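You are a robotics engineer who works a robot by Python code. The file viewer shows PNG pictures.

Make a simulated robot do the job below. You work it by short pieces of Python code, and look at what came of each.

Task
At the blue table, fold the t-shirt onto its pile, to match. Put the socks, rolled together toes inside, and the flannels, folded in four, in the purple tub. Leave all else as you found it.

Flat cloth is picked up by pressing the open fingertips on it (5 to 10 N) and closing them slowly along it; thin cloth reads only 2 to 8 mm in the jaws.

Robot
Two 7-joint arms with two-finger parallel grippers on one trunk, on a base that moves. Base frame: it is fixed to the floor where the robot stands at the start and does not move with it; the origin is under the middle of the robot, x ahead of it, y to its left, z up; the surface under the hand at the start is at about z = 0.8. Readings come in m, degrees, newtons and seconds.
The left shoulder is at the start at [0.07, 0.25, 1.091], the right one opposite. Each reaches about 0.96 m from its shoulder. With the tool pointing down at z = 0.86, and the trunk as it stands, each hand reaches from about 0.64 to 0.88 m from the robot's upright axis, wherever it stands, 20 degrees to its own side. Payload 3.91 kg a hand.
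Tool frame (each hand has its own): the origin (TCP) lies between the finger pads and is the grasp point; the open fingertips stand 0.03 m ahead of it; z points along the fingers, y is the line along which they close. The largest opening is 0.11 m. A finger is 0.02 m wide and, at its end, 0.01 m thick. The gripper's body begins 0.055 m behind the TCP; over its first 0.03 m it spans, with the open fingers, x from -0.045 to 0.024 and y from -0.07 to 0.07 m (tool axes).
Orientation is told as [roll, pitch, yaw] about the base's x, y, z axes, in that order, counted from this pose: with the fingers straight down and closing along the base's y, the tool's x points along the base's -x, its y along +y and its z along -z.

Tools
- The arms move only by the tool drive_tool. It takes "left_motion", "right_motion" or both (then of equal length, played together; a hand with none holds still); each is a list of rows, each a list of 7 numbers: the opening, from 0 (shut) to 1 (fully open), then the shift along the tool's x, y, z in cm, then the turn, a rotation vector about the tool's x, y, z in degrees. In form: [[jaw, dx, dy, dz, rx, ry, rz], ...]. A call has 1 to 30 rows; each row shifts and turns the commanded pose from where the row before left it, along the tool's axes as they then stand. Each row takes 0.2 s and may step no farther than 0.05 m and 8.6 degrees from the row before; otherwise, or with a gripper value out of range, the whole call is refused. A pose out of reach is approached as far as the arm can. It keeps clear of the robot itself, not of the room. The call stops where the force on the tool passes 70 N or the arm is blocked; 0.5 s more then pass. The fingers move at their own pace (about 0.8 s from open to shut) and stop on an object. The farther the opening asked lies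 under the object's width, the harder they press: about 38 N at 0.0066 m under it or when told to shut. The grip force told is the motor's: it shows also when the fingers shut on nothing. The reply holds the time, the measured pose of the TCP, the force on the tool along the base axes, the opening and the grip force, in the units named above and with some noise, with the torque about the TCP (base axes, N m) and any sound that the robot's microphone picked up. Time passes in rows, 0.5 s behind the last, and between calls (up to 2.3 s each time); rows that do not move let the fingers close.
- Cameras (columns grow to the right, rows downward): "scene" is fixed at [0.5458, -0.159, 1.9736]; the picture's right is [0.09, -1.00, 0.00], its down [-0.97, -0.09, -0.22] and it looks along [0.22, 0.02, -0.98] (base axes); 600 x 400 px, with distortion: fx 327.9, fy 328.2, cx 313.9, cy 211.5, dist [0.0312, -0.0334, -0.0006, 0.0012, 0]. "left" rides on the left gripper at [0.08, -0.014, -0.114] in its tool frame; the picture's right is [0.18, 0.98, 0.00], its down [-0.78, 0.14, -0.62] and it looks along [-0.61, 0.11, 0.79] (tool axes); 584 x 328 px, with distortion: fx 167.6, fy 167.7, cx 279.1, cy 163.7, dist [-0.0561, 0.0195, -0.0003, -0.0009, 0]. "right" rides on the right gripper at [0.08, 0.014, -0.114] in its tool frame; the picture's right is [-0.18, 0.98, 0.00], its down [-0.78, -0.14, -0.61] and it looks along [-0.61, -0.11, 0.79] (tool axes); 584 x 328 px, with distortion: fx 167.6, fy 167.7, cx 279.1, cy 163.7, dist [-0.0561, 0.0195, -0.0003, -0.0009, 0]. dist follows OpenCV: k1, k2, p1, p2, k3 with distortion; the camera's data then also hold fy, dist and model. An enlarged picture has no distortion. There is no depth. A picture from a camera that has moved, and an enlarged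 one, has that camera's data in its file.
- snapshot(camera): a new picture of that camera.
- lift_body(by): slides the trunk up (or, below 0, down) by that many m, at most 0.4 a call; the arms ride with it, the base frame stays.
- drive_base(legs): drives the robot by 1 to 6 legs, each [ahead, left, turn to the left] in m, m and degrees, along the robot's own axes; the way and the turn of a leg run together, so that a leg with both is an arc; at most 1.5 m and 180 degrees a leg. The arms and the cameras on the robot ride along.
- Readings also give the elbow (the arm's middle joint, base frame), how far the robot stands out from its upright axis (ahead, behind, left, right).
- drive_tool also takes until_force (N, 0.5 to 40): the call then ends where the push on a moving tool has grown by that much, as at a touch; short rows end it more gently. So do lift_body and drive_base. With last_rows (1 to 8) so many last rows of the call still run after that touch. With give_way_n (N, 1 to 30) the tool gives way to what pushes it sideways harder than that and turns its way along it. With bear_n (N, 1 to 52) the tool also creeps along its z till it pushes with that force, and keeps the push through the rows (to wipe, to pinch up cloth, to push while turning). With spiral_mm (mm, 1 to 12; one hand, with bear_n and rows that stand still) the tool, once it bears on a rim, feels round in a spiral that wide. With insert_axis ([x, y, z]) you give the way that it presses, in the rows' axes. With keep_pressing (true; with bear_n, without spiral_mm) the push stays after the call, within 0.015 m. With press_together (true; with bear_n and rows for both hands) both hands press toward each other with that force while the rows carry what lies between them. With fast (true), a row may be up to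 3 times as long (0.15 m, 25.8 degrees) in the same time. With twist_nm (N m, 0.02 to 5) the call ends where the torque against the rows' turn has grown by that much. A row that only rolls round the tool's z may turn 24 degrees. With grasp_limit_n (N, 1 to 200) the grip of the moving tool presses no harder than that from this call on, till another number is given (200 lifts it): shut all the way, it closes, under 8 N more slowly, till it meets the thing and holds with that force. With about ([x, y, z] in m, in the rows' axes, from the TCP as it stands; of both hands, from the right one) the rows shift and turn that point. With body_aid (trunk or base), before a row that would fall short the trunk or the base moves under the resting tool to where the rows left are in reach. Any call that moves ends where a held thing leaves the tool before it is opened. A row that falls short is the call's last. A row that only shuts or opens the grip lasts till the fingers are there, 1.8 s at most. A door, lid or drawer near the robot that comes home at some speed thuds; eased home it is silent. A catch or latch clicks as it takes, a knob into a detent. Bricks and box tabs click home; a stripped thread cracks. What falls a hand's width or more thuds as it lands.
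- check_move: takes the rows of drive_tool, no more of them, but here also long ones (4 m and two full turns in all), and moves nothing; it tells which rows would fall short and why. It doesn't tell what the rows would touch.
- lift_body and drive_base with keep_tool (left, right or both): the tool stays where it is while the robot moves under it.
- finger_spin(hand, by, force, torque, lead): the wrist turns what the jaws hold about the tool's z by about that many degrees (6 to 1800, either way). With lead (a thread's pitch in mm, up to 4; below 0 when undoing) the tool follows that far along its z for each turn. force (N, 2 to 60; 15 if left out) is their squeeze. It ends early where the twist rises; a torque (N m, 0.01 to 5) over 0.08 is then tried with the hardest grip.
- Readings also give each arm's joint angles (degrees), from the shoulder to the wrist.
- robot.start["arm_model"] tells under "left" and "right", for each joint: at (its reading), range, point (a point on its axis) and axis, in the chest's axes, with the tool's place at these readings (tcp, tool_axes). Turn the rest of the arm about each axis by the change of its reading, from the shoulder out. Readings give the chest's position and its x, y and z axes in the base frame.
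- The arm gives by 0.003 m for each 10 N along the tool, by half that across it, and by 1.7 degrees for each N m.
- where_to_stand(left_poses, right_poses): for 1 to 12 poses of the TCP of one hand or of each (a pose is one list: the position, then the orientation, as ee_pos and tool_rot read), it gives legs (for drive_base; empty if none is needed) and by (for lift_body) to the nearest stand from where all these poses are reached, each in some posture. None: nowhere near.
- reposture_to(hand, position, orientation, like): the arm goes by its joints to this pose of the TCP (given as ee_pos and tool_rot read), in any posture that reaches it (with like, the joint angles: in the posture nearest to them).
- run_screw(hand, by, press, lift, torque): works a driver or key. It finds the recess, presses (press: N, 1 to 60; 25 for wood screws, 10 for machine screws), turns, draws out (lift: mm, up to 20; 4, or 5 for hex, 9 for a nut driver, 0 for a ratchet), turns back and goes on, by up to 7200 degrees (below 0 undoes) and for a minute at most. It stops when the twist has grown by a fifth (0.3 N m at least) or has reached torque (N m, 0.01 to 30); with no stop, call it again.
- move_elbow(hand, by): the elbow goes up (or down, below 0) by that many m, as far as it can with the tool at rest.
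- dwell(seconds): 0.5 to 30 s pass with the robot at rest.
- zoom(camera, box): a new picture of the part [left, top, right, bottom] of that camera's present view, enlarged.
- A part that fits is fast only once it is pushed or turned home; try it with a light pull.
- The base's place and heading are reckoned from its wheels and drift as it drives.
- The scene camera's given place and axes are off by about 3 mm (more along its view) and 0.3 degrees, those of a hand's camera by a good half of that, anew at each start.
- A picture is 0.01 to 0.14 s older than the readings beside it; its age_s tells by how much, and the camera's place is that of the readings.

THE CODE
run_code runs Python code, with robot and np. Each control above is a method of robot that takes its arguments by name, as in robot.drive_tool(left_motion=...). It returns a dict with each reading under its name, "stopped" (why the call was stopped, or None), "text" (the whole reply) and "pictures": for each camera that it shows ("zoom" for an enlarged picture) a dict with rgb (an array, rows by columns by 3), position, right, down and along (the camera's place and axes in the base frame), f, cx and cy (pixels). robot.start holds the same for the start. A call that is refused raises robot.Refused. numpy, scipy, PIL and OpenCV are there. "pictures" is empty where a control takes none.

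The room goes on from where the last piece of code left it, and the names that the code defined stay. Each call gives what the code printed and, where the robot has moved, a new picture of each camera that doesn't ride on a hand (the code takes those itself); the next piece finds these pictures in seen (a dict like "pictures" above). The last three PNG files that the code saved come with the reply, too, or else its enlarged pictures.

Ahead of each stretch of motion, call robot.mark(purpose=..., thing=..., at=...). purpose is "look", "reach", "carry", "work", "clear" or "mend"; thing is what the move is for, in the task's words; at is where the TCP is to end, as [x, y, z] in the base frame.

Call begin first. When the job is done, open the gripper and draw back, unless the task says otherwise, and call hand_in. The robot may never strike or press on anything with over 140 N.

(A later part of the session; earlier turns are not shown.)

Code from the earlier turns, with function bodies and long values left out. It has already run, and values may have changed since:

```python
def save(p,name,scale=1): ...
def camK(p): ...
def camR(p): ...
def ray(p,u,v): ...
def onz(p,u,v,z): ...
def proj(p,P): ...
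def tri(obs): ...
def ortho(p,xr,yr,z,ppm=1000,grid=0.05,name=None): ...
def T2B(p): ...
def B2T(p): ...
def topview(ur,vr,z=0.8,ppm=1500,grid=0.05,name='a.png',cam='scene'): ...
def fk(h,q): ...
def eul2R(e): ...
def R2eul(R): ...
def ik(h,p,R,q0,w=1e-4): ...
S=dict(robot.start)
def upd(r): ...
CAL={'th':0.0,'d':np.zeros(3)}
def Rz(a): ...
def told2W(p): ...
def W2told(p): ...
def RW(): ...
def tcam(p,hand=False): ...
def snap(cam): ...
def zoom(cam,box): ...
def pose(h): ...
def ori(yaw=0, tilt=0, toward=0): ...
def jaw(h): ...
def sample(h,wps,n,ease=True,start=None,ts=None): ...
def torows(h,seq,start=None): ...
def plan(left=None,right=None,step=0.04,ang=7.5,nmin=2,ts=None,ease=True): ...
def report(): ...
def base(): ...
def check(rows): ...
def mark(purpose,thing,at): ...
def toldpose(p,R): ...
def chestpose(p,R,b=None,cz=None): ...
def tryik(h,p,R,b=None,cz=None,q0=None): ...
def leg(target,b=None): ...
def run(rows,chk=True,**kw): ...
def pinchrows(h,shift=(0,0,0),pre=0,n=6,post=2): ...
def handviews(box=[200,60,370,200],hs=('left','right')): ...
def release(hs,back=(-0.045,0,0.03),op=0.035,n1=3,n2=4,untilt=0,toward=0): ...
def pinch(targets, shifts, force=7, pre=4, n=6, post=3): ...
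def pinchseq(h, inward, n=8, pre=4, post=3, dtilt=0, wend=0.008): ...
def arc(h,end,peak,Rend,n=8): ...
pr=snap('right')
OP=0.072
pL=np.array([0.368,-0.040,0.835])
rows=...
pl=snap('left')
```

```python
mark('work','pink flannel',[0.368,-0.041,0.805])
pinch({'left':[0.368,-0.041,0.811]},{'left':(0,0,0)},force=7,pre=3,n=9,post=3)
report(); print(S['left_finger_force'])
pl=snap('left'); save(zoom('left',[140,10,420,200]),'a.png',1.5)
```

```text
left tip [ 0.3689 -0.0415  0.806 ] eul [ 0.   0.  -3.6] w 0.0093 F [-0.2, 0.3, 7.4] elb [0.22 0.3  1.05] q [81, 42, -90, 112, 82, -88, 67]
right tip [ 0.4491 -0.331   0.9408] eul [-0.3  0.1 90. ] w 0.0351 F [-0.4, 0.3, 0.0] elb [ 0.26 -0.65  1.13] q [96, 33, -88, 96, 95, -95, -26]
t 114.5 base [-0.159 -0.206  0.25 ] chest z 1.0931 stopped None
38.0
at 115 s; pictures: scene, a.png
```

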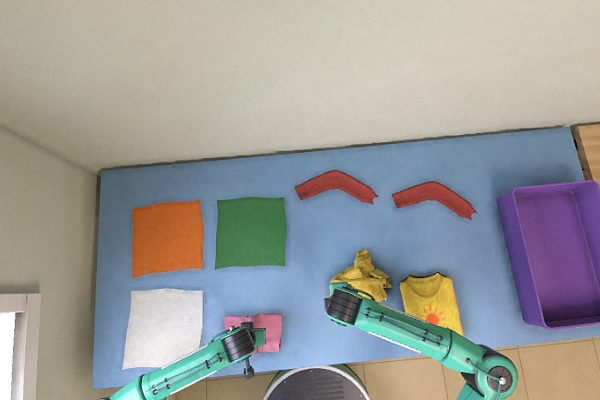

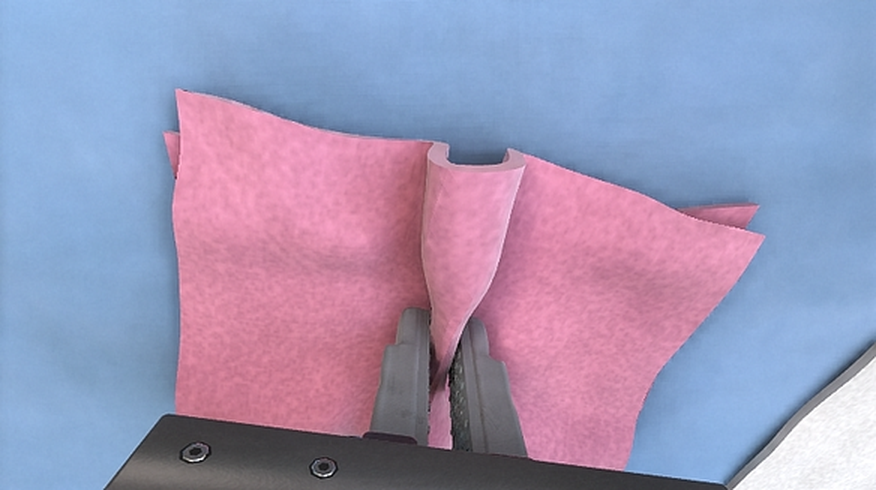

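```python
mark('work','pink flannel',[0.49,0.035,0.91])
rows=plan(left=[([0.372,-0.038,0.875],ori(-6)),([0.42,0.0,0.922],ori(-45)),([0.49,0.035,0.912],ori(-90,8,0))],step=0.03)
print(len(rows['left']),check(rows))
run(rows); report()
save(zoom('left',[180,40,400,200]),'a.png',1.5)
q,raw=topview((0.35,0.62),(-0.15,0.2),z=0.86,ppm=2400,grid=0.02,name='c.png')
```

```text
17 every row is in reach
left tip [0.4902 0.0346 0.9089] eul [  8.   -0.3 -90.4] w 0.0087 F [-0.1, -0.2, -0.1] elb [0.21 0.31 1.09] q [89, 44, -84, 97, 84, -90, -39]
right tip [ 0.4493 -0.3307  0.9408] eul [-0.3  0.2 90. ] w 0.0351 F [-0.2, 0.0, -0.5] elb [ 0.26 -0.65  1.13] q [96, 33, -88, 96, 95, -95, -26]
t 118.5 base [-0.159 -0.206  0.25 ] chest z 1.0934 stopped None
at 119 s; pictures: scene, a.png, c.png
```

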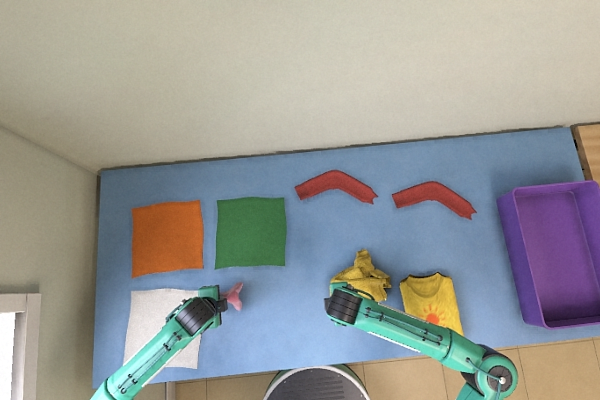

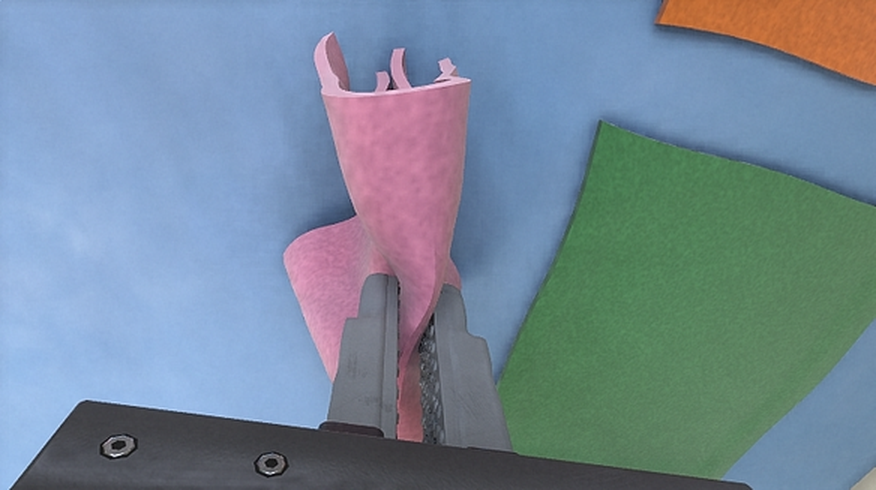

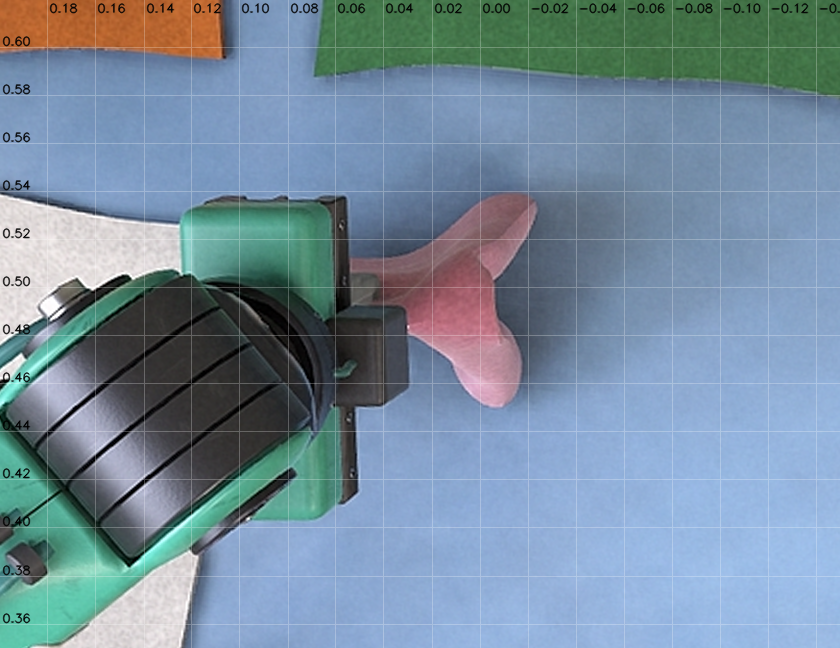

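```python
mark('work','pink flannel',[0.36,0.04,0.825])
rows=plan(left=[([0.45,0.037,0.885],ori(-90,24,0)),([0.405,0.04,0.853],ori(-90,34,0)),([0.362,0.04,0.826],ori(-90,38,0))],step=0.02)
print(len(rows['left']),check(rows))
run({'left':rows['left'][:len(rows['left'])//2+1]}); report()
save(zoom('left',[180,40,400,200]),'a.png',1.5)
q,raw=topview((0.33,0.58),(-0.1,0.2),z=0.83,ppm=2400,grid=0.02,name='c.png')
```

```text
14 every row is in reach
left tip [0.4276 0.0388 0.8695] eul [ 28.9   0.  -90. ] w 0.0087 F [-0.5, -0.1, 0.3] elb [0.15 0.37 1.07] q [85, 56, -88, 123, 59, -78, -21]
right tip [ 0.4496 -0.3308  0.9405] eul [-0.3  0.2 90. ] w 0.0351 F [0.2, 0.2, -0.2] elb [ 0.26 -0.65  1.13] q [96, 33, -88, 96, 95, -95, -26]
t 121.0 base [-0.159 -0.206  0.25 ] chest z 1.0889 stopped None
at 121 s; pictures: scene, a.png, c.png
```

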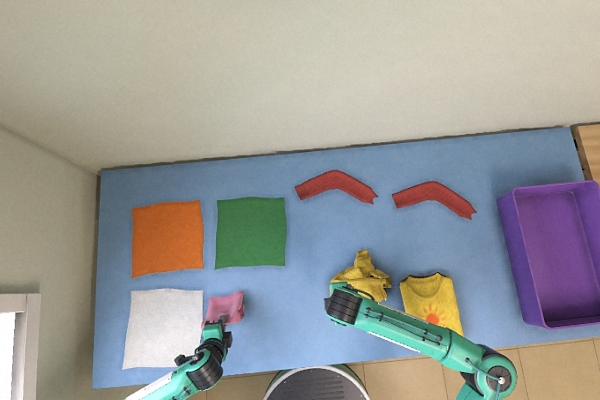

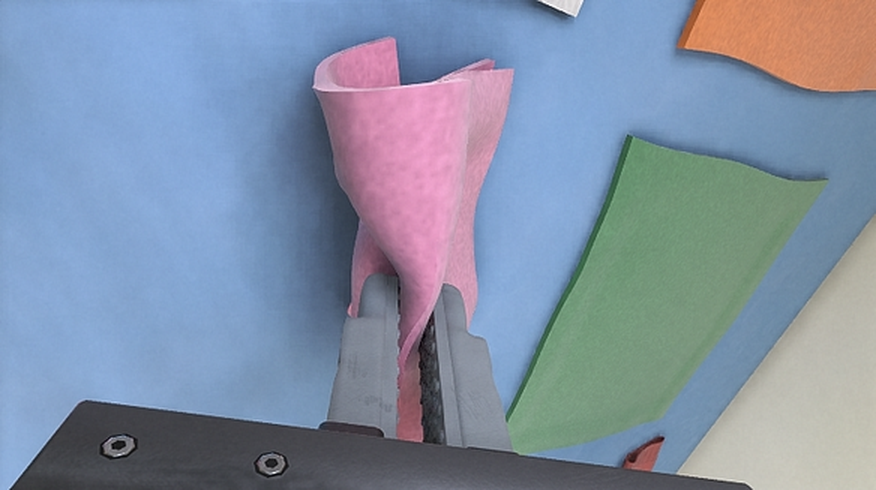

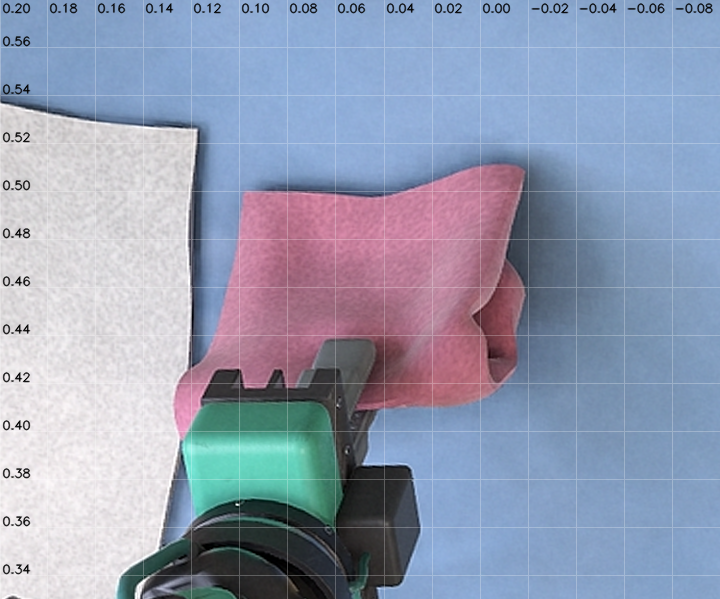

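```python
run({'left':rows['left'][len(rows['left'])//2+1:]}); report()
save(zoom('left',[180,40,400,200]),'a.png',1.5)
q,raw=topview((0.28,0.53),(-0.1,0.2),z=0.815,ppm=2400,grid=0.02,name='c.png')
```

```text
left tip [0.361  0.0404 0.8259] eul [ 37.7   0.  -90. ] w 0.0087 F [-0.8, -0.2, 0.0] elb [0.11 0.39 1.04] q [76, 62, -92, 137, 37, -77, -8]
right tip [ 0.4492 -0.3305  0.9408] eul [-0.3  0.2 90. ] w 0.0351 F [0.0, 0.7, 0.0] elb [ 0.26 -0.65  1.13] q [96, 33, -88, 96, 95, -95, -26]
t 122.6 base [-0.159 -0.206  0.25 ] chest z 1.0889 stopped None
at 123 s; pictures: scene, a.png, c.png
```

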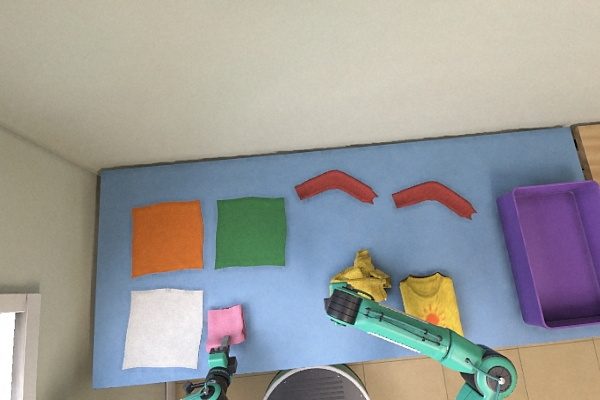

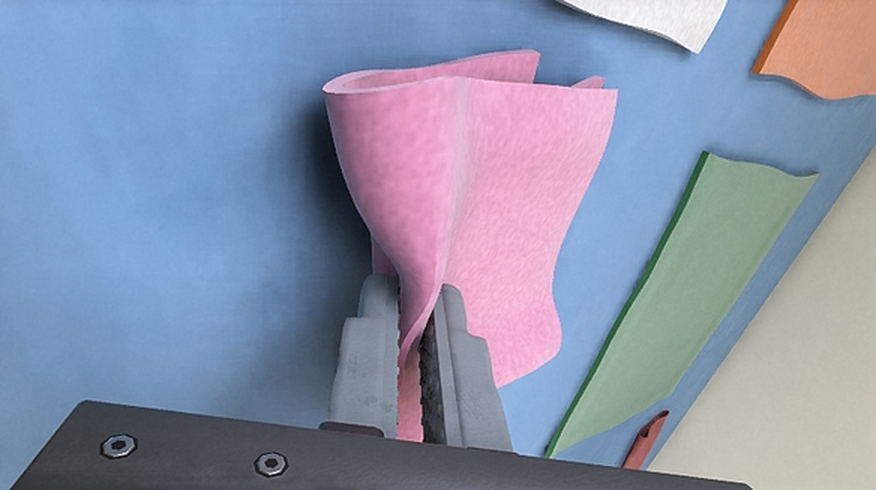

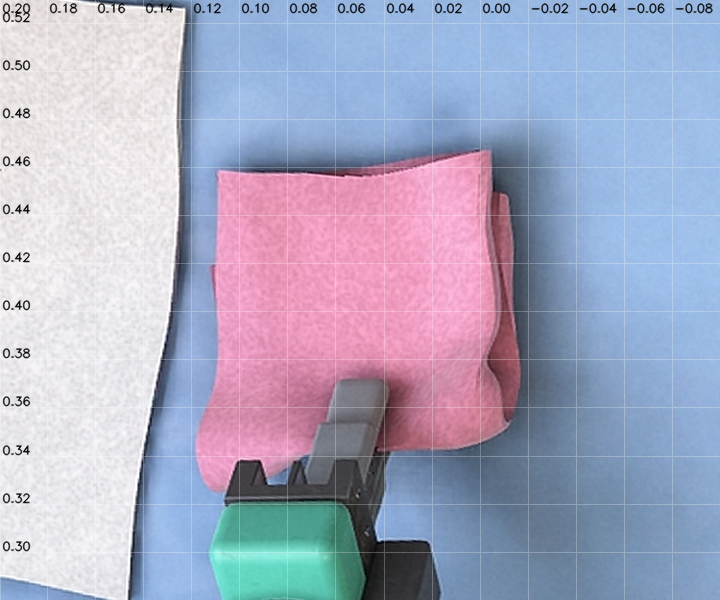

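```python
mark('clear','pink flannel',[0.315,0.04,0.87])
release(('left',),back=(-0.045,0,0.04),op=0.04,untilt=20,n2=4); report()
save(zoom('left',[180,40,420,220]),'a.png',1.5)
q,raw=topview((0.28,0.53),(-0.1,0.2),z=0.81,ppm=2400,grid=0.02,name='c.png')
```

```text
left tip [0.3162 0.0401 0.8725] eul [ 17.7   0.  -90.1] w 0.0397 F [-0.5, -0.2, 0.2] elb [0.12 0.39 1.08] q [87, 62, -87, 135, 72, -86, -16]
right tip [ 0.4495 -0.3306  0.9407] eul [-0.3  0.2 90. ] w 0.0351 F [0.0, 0.5, -0.2] elb [ 0.26 -0.65  1.13] q [96, 33, -88, 96, 96, -95, -26]
t 124.5 base [-0.159 -0.206  0.25 ] chest z 1.0875 stopped None
at 124 s; pictures: scene, a.png, c.png
```

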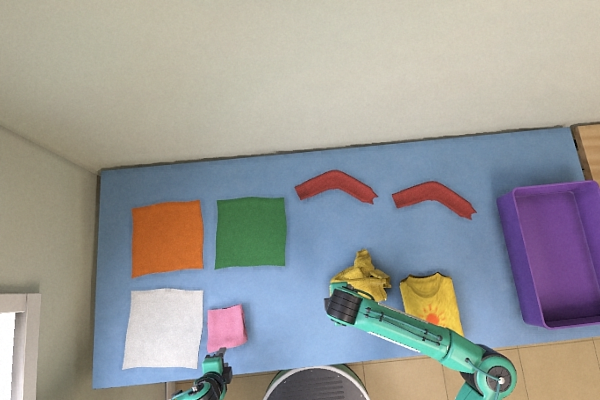

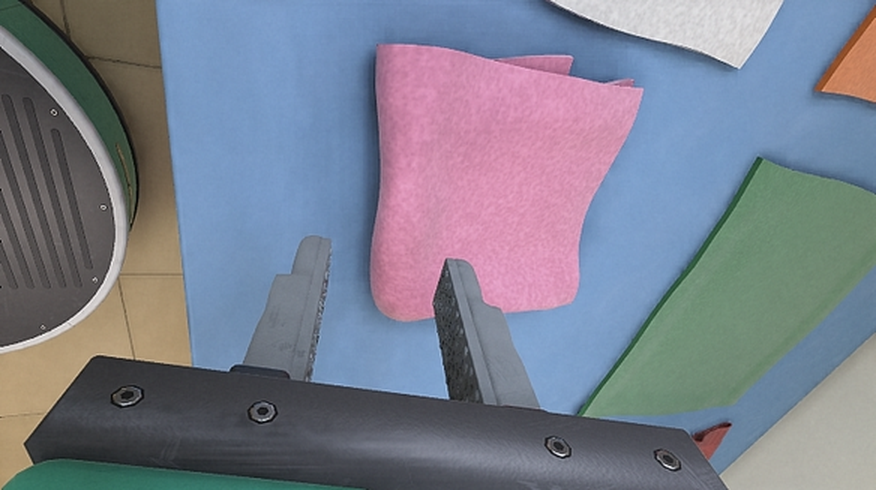

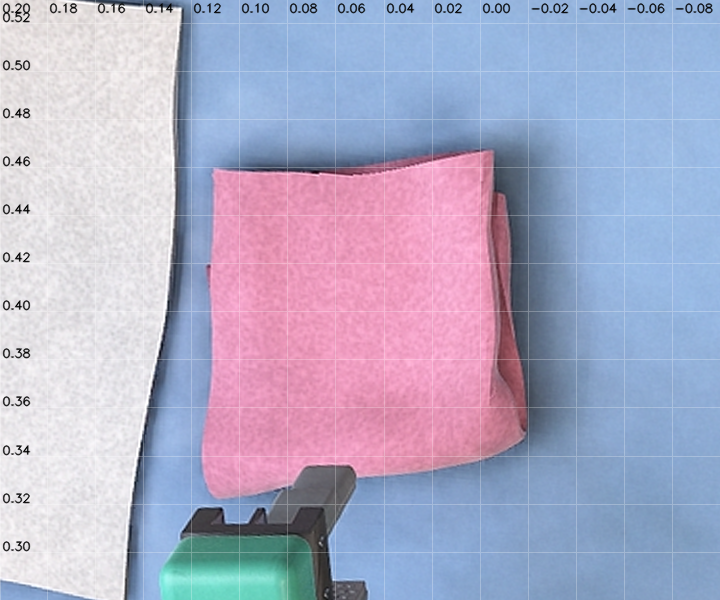

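```python
save(zoom('right',[150,0,340,125]),'a.png',1.7)
q,raw=topview((0.38,0.64),(-0.56,-0.28),z=0.83,ppm=3400,grid=0,name='b.png')
save(snap('right'),'c.png',1.7)
```

```text
at 124 s; pictures: a.png, b.png, c.png
```

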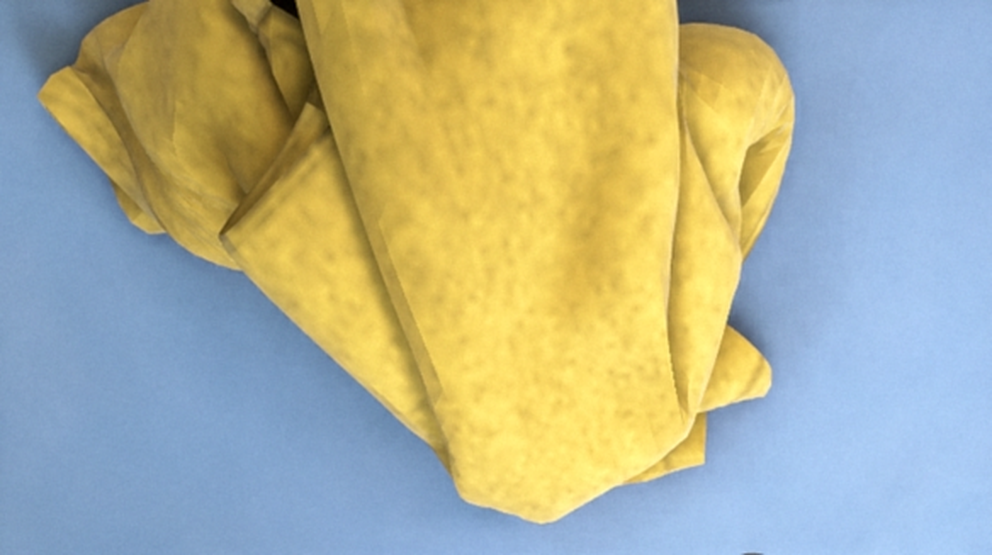

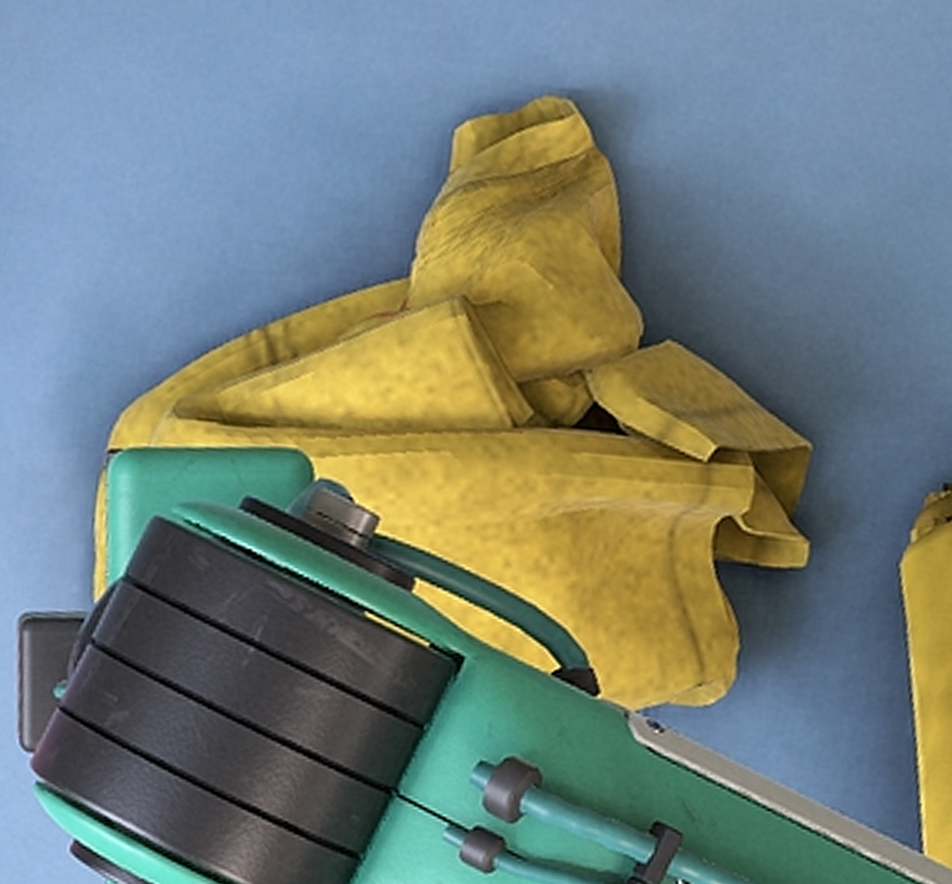

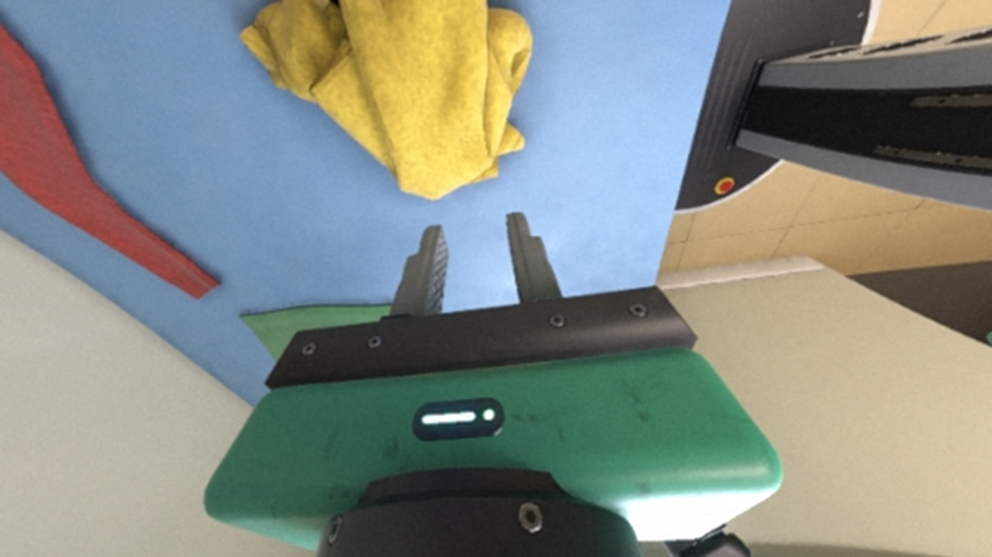

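```python
pr=snap('right'); b=base(); print(b,pr['position'])
az=[]
for px in[(992,70),(762,75),(992,205),(737,141),(765,58),(992,20)]:
    o,d=ray(pr,px[0]/1.7,px[1]/1.7); az.append(d[1]/-d[0]); print(px,d.round(3),round(d[1]/-d[0],3))
m=(az[0]+az[2])/2; print('front at u',pr['position'][0]-(b[1]-pr['position'][1])/m,'rel',pr['position'][0]-(b[1]-pr['position'][1])/m-b[0])
q,raw=topview((0.56,0.9),(-0.26,0.16),z=0.801,ppm=2200,grid=0.02,name='a.png')
bb=np.array([0.06,-0.17,0])
for h,v,yw in(('left',0.056,-90),('right',-0.16,90)):
    for p,R in(([0.82,v,0.8],ori(yw)),([0.915,v+0.03,0.885],ori(yw,25,0)),([0.80,v+0.03,0.825],ori(yw,38,0))):
        q,e,el=tryik(h,p,R,bb); print(h,p,q.round(),round(e,4),el.round(2))
```

```text
[-0.15883048 -0.20558806  0.25      ] [ 0.4349925  -0.41015571  1.0839    ]
(992, 70) [-0.798  0.173 -0.577] 0.217
(762, 75) [-0.628  0.13  -0.767] 0.207
(992, 205) [-0.813  0.352 -0.463] 0.433
(737, 141) [-0.611  0.26  -0.748] 0.426
(765, 58) [-0.626  0.1   -0.773] 0.16
(992, 20) [-0.784  0.112 -0.611] 0.143
front at u -0.19466607734716335 rel -0.03583560019981985
left [0.82, 0.056, 0.8] [ 85.  26. -91.  58.  88. -85. -58.] 0.0 [0.49 0.24 1.05]
left [0.915, 0.086, 0.885] [ 91.  28. -94.  58.  79. -67. -57.] 0.0 [0.49 0.25 1.1 ]
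left [0.8, 0.086, 0.825] [  93.   45. -108.   97.   54.  -54.  -22.] 0.0 [0.42 0.35 1.1 ]
right [0.82, -0.16, 0.8] [ 85.  -2. -92.  38.  88. -85. -49.] 0.0 [ 0.52 -0.39  1.05]
right [0.915, -0.13, 0.885] [ 91.  -7. -97.  33.  80. -69. -47.] 0.0 [ 0.52 -0.35  1.1 ]
right [0.8, -0.13, 0.825] [  94.    8. -109.   80.   57.  -64.   -4.] 0.0 [ 0.52 -0.46  1.11]
at 124 s; pictures: a.png
```

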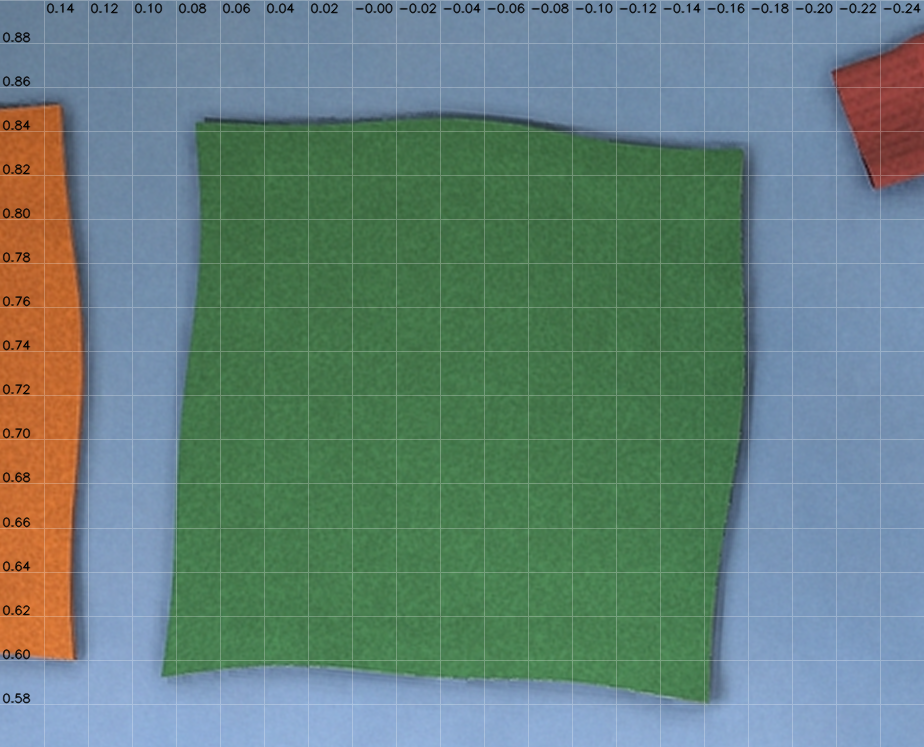

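```python
def drive(target):
    L=leg(target); r=upd(robot.drive_base(legs=[L]))
    if r['stopped']: print('STOPPED',r['stopped'],r['text'])
    return r
OP=0.035
pL=np.array([0.821,0.055,0.845]); pR=np.array([0.81,-0.162,0.845])
mark('reach','green flannel',pR)
drive([0.075,-0.205,0.25]); report()
rows=plan(left=[([0.70,0.05,0.885],ori(-92,5,0)),(pL,ori(-93),OP/0.11)],right=[([0.77,-0.21,0.895],ori(88)),(pR,ori(87),OP/0.11)],ts=[0.6,1])
print(len(rows['left']),check(rows))
run(rows); report()
pl=snap('left'); pr=snap('right')
ortho(pl,(0.56,0.9),(-0.02,0.16),0.801,2200,0.02,'a.png'); ortho(pr,(0.56,0.9),(-0.26,-0.08),0.801,2200,0.02,'b.png');
```

```text
left tip [0.5586 0.0405 0.8718] eul [ 17.7   0.  -90.1] w 0.0397 F [-0.1, -0.3, 0.3] elb [0.36 0.39 1.08] q [87, 62, -87, 135, 72, -86, -16]
right tip [ 0.6916 -0.3303  0.9402] eul [-0.3  0.2 90. ] w 0.0351 F [-0.2, 0.5, -0.5] elb [ 0.5  -0.65  1.13] q [96, 33, -88, 96, 95, -95, -26]
t 126.8 base [ 0.086 -0.206  0.35 ] chest z 1.0877 stopped None
9 every row is in reach
left tip [0.8199 0.0558 0.845 ] eul [  0.    0.1 -92.9] w 0.0365 F [0.5, -0.2, -0.5] elb [0.5  0.25 1.07] q [86, 33, -86, 69, 86, -90, -58]
right tip [ 0.809  -0.1609  0.845 ] eul [ 0.2  0.1 87.4] w 0.0351 F [0.1, 0.2, -0.2] elb [ 0.56 -0.44  1.08] q [89, 1, -92, 52, 90, -88, -36]
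t 129.0 base [ 0.086 -0.206  0.35 ] chest z 1.0888 stopped None
at 129 s; pictures: scene, a.png, b.png
```

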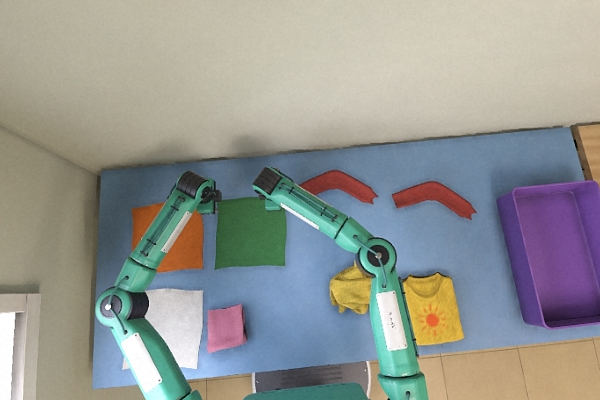

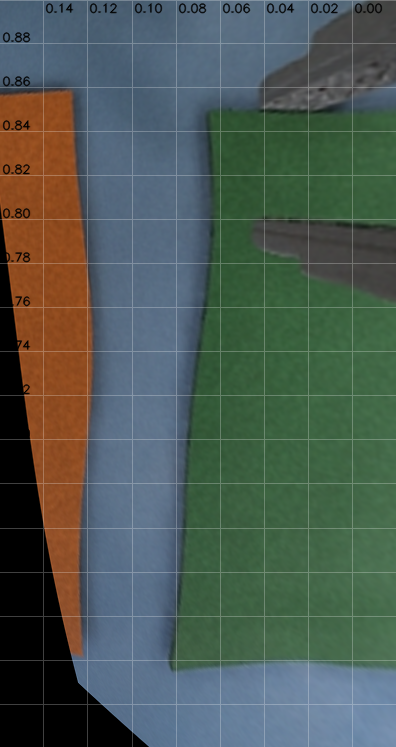

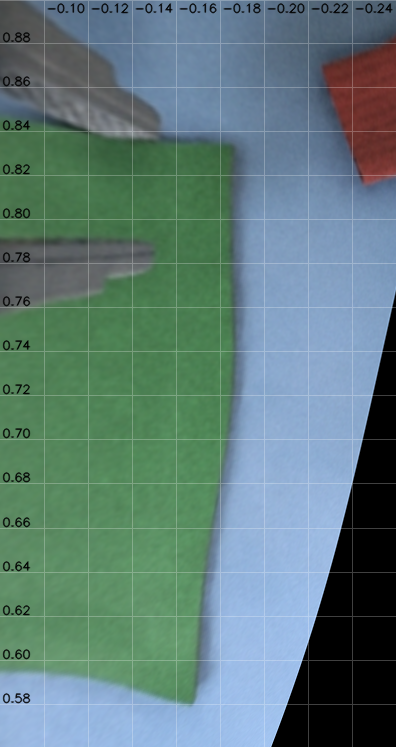

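```python
CAL['d']=CAL['d']+np.array([-0.0035,0.0065,0])
def edgepinch(T,force=7,n=6,pre=3,post=3,wend=0.006,dtilt=0):
    # T: hand -> (tip position just over the cloth, inward azimuth)
    run(plan(**{h:[(t[0],)] for h,t in T.items()},step=0.015))
    return run({h:pinchseq(h,t[1],n=n,pre=pre,post=post,wend=wend,dtilt=dtilt) for h,t in T.items()},chk=False,bear_n=force)
mark('work','green flannel',[0.81,-0.163,0.80])
edgepinch({'left':([0.8225,0.056,0.807],177),'right':([0.809,-0.163,0.807],177)})
report(); print(S['left_finger_force'],S['right_finger_force']); handviews()
```

```text
left tip [0.8092 0.0551 0.802 ] eul [  0.4  -0.2 -92.9] w 0.0055 F [2.2, -1.2, 6.7] elb [0.49 0.26 1.05] q [84, 34, -88, 70, 85, -86, -57]
right tip [ 0.7959 -0.1622  0.8033] eul [-0.  -0.2 87.2] w 0.0078 F [1.0, 2.1, 7.0] elb [ 0.55 -0.45  1.05] q [86, 3, -92, 56, 87, -86, -34]
t 137.8 base [ 0.082 -0.199  0.35 ] chest z 1.0858 stopped None
5.0 17.9
at 138 s; pictures: scene, a.png, b.png
```

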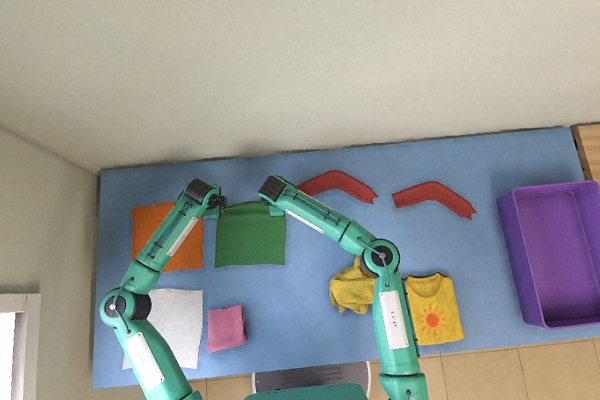

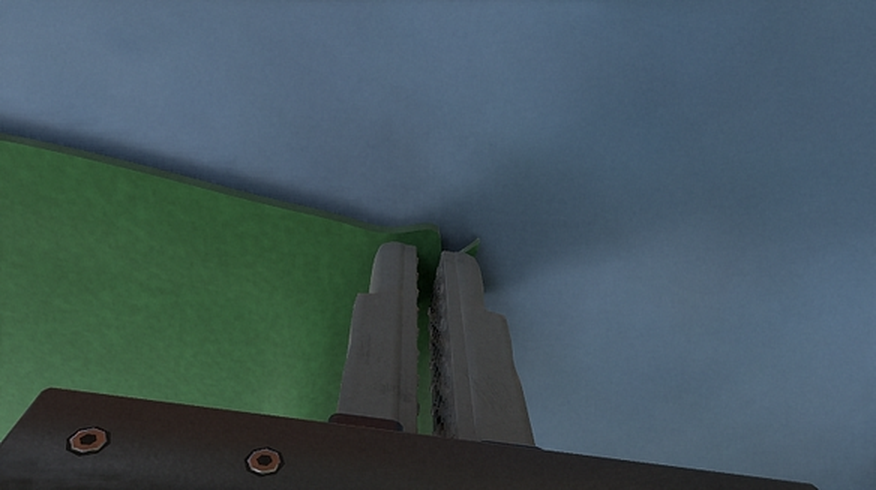

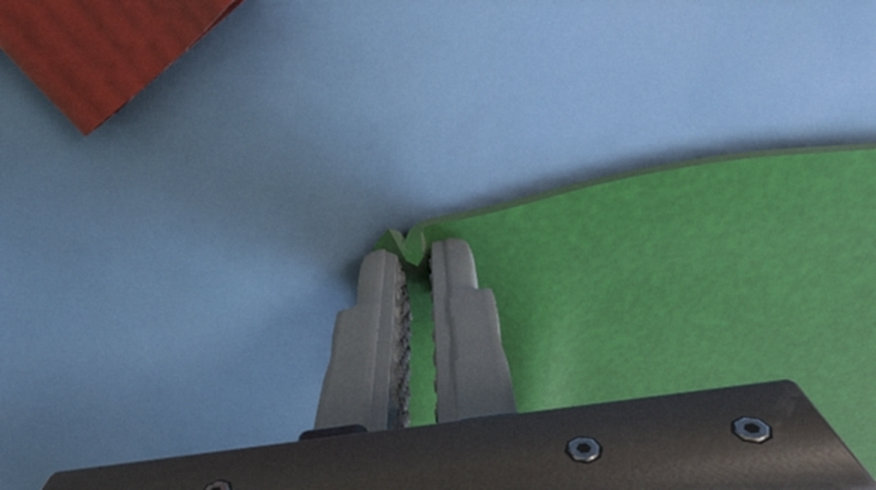

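```python
mark('work','green flannel',[0.905,-0.14,0.885])
rows=plan(left=[([0.84,0.065,0.86],ori(-92,4,0)),([0.905,0.076,0.885],ori(-90,12,0))],right=[([0.832,-0.151,0.86],ori(88,4,0)),([0.905,-0.139,0.885],ori(90,12,0))],step=0.025)
print(check(rows)); run(rows); report()
q,raw=topview((0.66,0.96),(-0.2,0.16),z=0.801,ppm=2200,grid=0.02,name='c.png')
pl=snap('left'); pr=snap('right')
ortho(pl,(0.66,0.96),(-0.02,0.16),0.801,2200,0.02,'a.png'); ortho(pr,(0.66,0.96),(-0.26,-0.08),0.801,2200,0.02,'b.png');
```

```text
every row is in reach
left tip [0.905  0.0765 0.8799] eul [ 11.6   0.4 -90. ] w 0.0029 F [-0.3, -0.5, 0.1] elb [0.52 0.22 1.08] q [89, 28, -86, 55, 82, -82, -63]
right tip [ 0.9068 -0.1384  0.8807] eul [-11.9   0.1  89.9] w 0.0078 F [-0.6, 0.5, -0.1] elb [ 0.54 -0.33  1.09] q [91, -14, -89, 20, 83, -81, -56]
t 140.0 base [ 0.082 -0.199  0.35 ] chest z 1.0867 stopped None
at 140 s; pictures: scene, c.png, a.png, b.png
```

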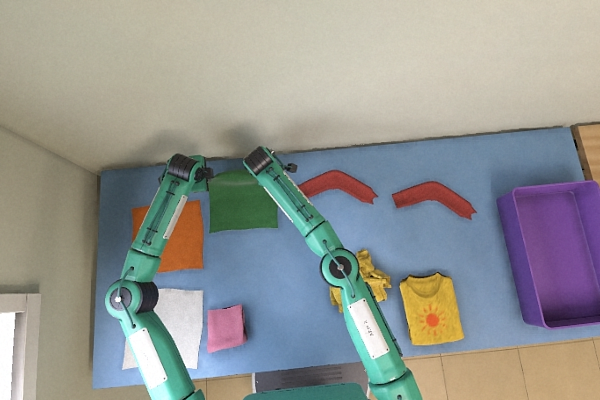

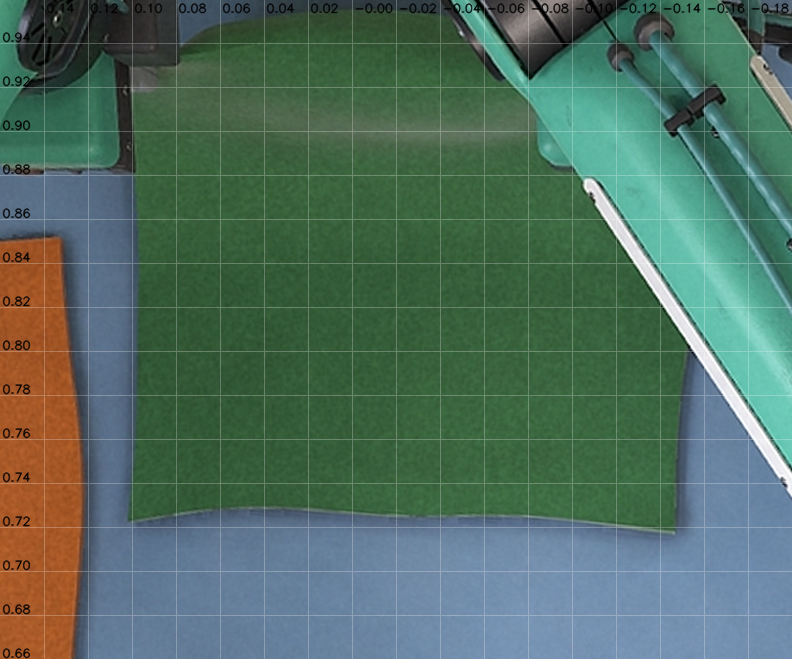

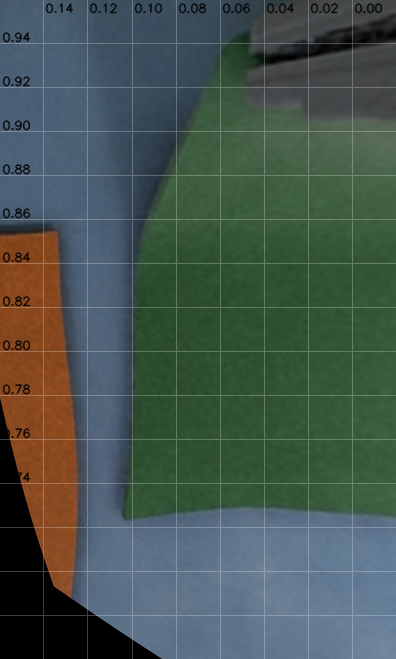

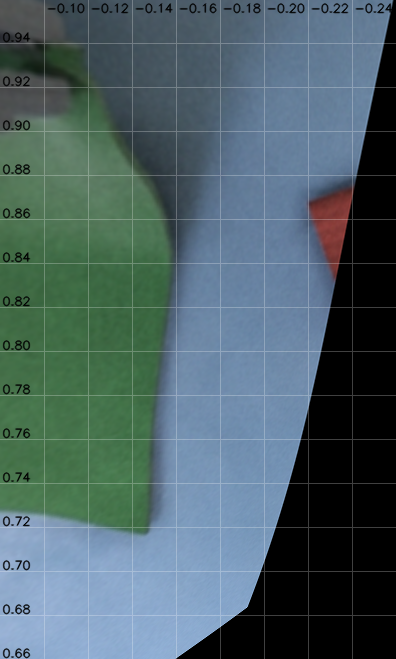

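```python
def foldback(eL,eR,thing,yl=-90,yr=90,t0=12):
    eL=np.array(eL,float); eR=np.array(eR,float)
    def w(e,y): return [([e[0]+0.085,e[1],0.888],ori(y,t0+(35-t0)*0.35,0)),([e[0]+0.035,e[1],0.864],ori(y,t0+(35-t0)*0.7,0)),([e[0],e[1],0.82],ori(y,35,0))]
    mark('work',thing,eR)
    run(plan(left=w(eL,yl),right=w(eR,yr),step=0.024))
foldback([0.761,0.086],[0.757,-0.130],'green flannel',-91,89)
report()
q,raw=topview((0.66,0.96),(-0.2,0.16),z=0.805,ppm=2200,grid=0.02,name='a.png')
mark('clear','green flannel',[0.71,-0.13,0.86])
release(('left','right'),back=(-0.045,0,0.035),untilt=10); report()
q,raw=topview((0.66,0.96),(-0.2,0.16),z=0.805,ppm=2200,grid=0.02,name='c.png')
```

```text
Traceback (most recent call last):
  File "code53", line 7, in <module>
    foldback([0.761,0.086],[0.757,-0.130],'green flannel',-91,89)
    ~~~~~~~~^^^^^^^^^^^^^^^^^^^^^^^^^^^^^^^^^^^^^^^^^^^^^^^^^^^^^
  File "code53", line 5, in foldback
    mark('work',thing,eR)
    ~~~~^^^^^^^^^^^^^^^^^
  File "code7", line 85, in mark
    def mark(purpose,thing,at): robot.mark(purpose=purpose,thing=thing,at=[float(x) for x in W2told(np.array(at,float)+[0,0,0.03])])
                                                                                                    ~~~~~~~~~~~~~~~~~~^~~~~~~~~~~
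ValueError: operands could not be broadcast together with shapes (2,) (3,)
at 140 s; pictures: none, as the robot has not moved
```

```python
foldback([0.761,0.086,0.82],[0.757,-0.130,0.82],'green flannel',-91,89)
report()
q,raw=topview((0.66,0.96),(-0.2,0.16),z=0.805,ppm=2200,grid=0.02,name='a.png')
mark('clear','green flannel',[0.71,-0.13,0.86])
release(('left','right'),back=(-0.045,0,0.035),untilt=10); report()
q,raw=topview((0.66,0.96),(-0.2,0.16),z=0.805,ppm=2200,grid=0.02,name='c.png')
```

```text
left tip [0.7604 0.0852 0.8201] eul [ 35.1   0.1 -90.6] w 0.0026 F [-0.7, -0.2, 0.4] elb [0.4  0.37 1.04] q [80, 55, -90, 108, 51, -65, -28]
right tip [ 0.7538 -0.1311  0.8194] eul [-35.1  -0.4  89.2] w 0.0043 F [-0.7, 0.8, -0.6] elb [ 0.55 -0.48  1.09] q [91, 8, -104, 90, 55, -74, 3]
t 142.7 base [ 0.082 -0.199  0.35 ] chest z 1.0875 stopped None
left tip [0.7158 0.0857 0.8605] eul [ 25.    0.3 -90.8] w 0.0345 F [-0.7, 0.0, -0.2] elb [0.39 0.38 1.07] q [86, 56, -89, 112, 66, -75, -33]
right tip [ 0.7093 -0.1313  0.8606] eul [-24.9  -0.1  89.2] w 0.0354 F [-0.5, 0.4, -0.1] elb [ 0.55 -0.49  1.11] q [94, 10, -98, 94, 68, -80, -2]
t 144.7 base [ 0.082 -0.199  0.35 ] chest z 1.0848 stopped None
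at 145 s; pictures: scene, a.png, c.png
```

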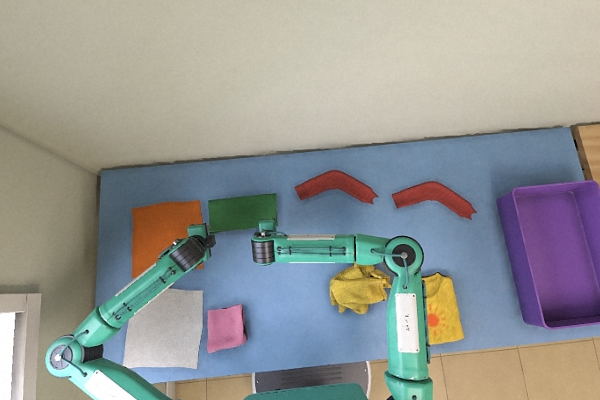

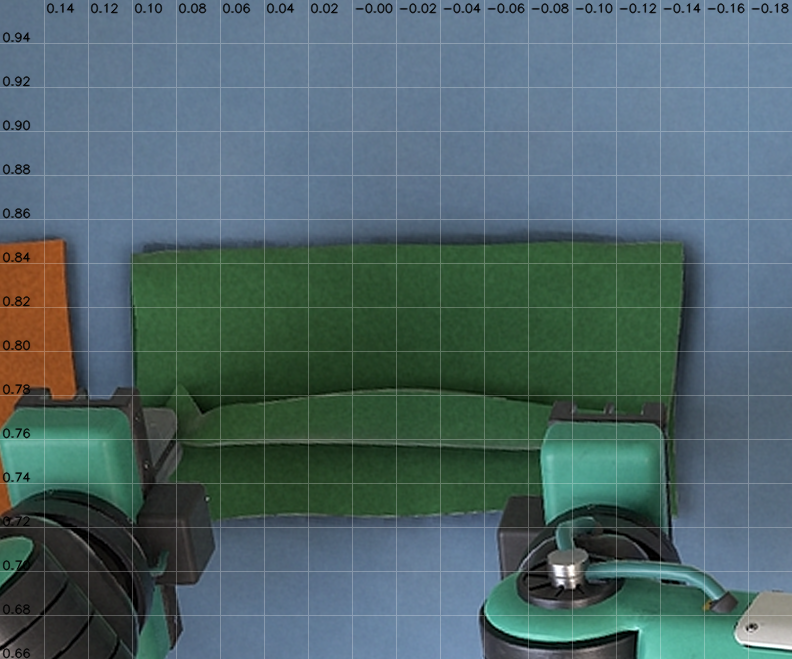

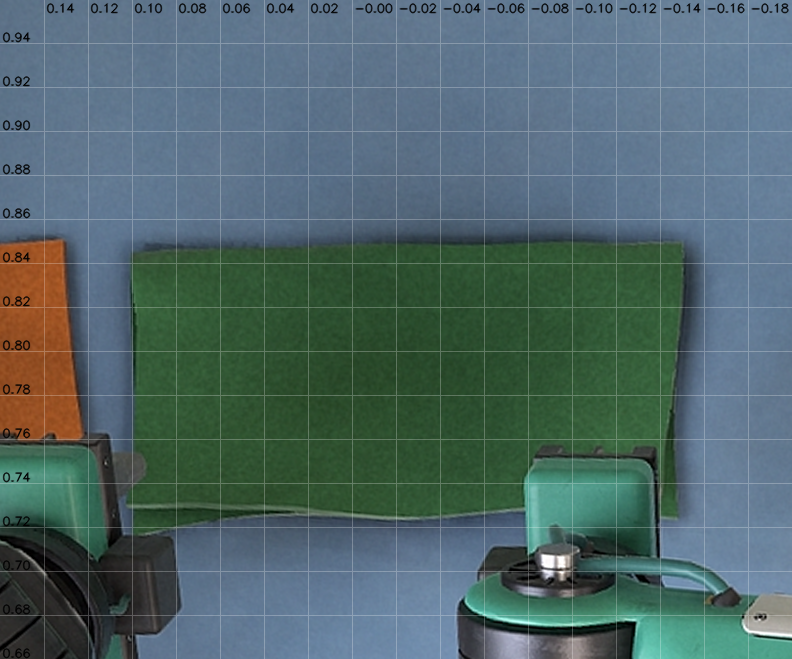

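```python
mark('reach','t-shirt',[0.50,-0.49,0.93])
r=upd(robot.lift_body(by=0.11)); 
drive([-0.12,-0.36,0.0]); report()
q0,_=topview((0.38,0.64),(-0.56,-0.28),z=0.83,ppm=3400,grid=0.02,name='b.png')
rows=plan(right=[([0.50,-0.485,0.925],ori(90))],left=[([0.53,-0.14,0.97],ori(-90,15,0))])
print(len(rows['right']),check(rows)); run(rows); report()
zr=zoom('right',[170,30,390,190]); save(zr,'a.png',1.7)
save(snap('right'),'c.png',1.7)
```

```text
left tip [ 0.5127 -0.0821  0.9698] eul [ 25.    0.3 -91. ] w 0.0345 F [-0.6, -0.3, 0.2] elb [0.19 0.21 1.18] q [86, 56, -89, 112, 66, -75, -33]
right tip [ 0.5053 -0.2996  0.9704] eul [-24.9  -0.1  88.8] w 0.0354 F [-0.2, 0.7, -0.7] elb [ 0.34 -0.66  1.22] q [94, 10, -99, 94, 68, -80, -2]
t 148.9 base [-0.121 -0.362 -0.45 ] chest z 1.1966 stopped None
6 every row is in reach
left tip [ 0.5304 -0.1403  0.9706] eul [ 15.    0.3 -90.2] w 0.0345 F [-0.1, -0.2, 0.3] elb [0.25 0.16 1.18] q [87, 45, -88, 101, 75, -82, -33]
right tip [ 0.5003 -0.486   0.925 ] eul [-0.2 -0.2 89.8] w 0.0354 F [0.0, 0.2, -0.2] elb [ 0.3  -0.8   1.19] q [90, 31, -97, 92, 89, -82, -28]
t 150.7 base [-0.121 -0.362 -0.45 ] chest z 1.1965 stopped None
at 151 s; pictures: scene, b.png, a.png, c.png
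```

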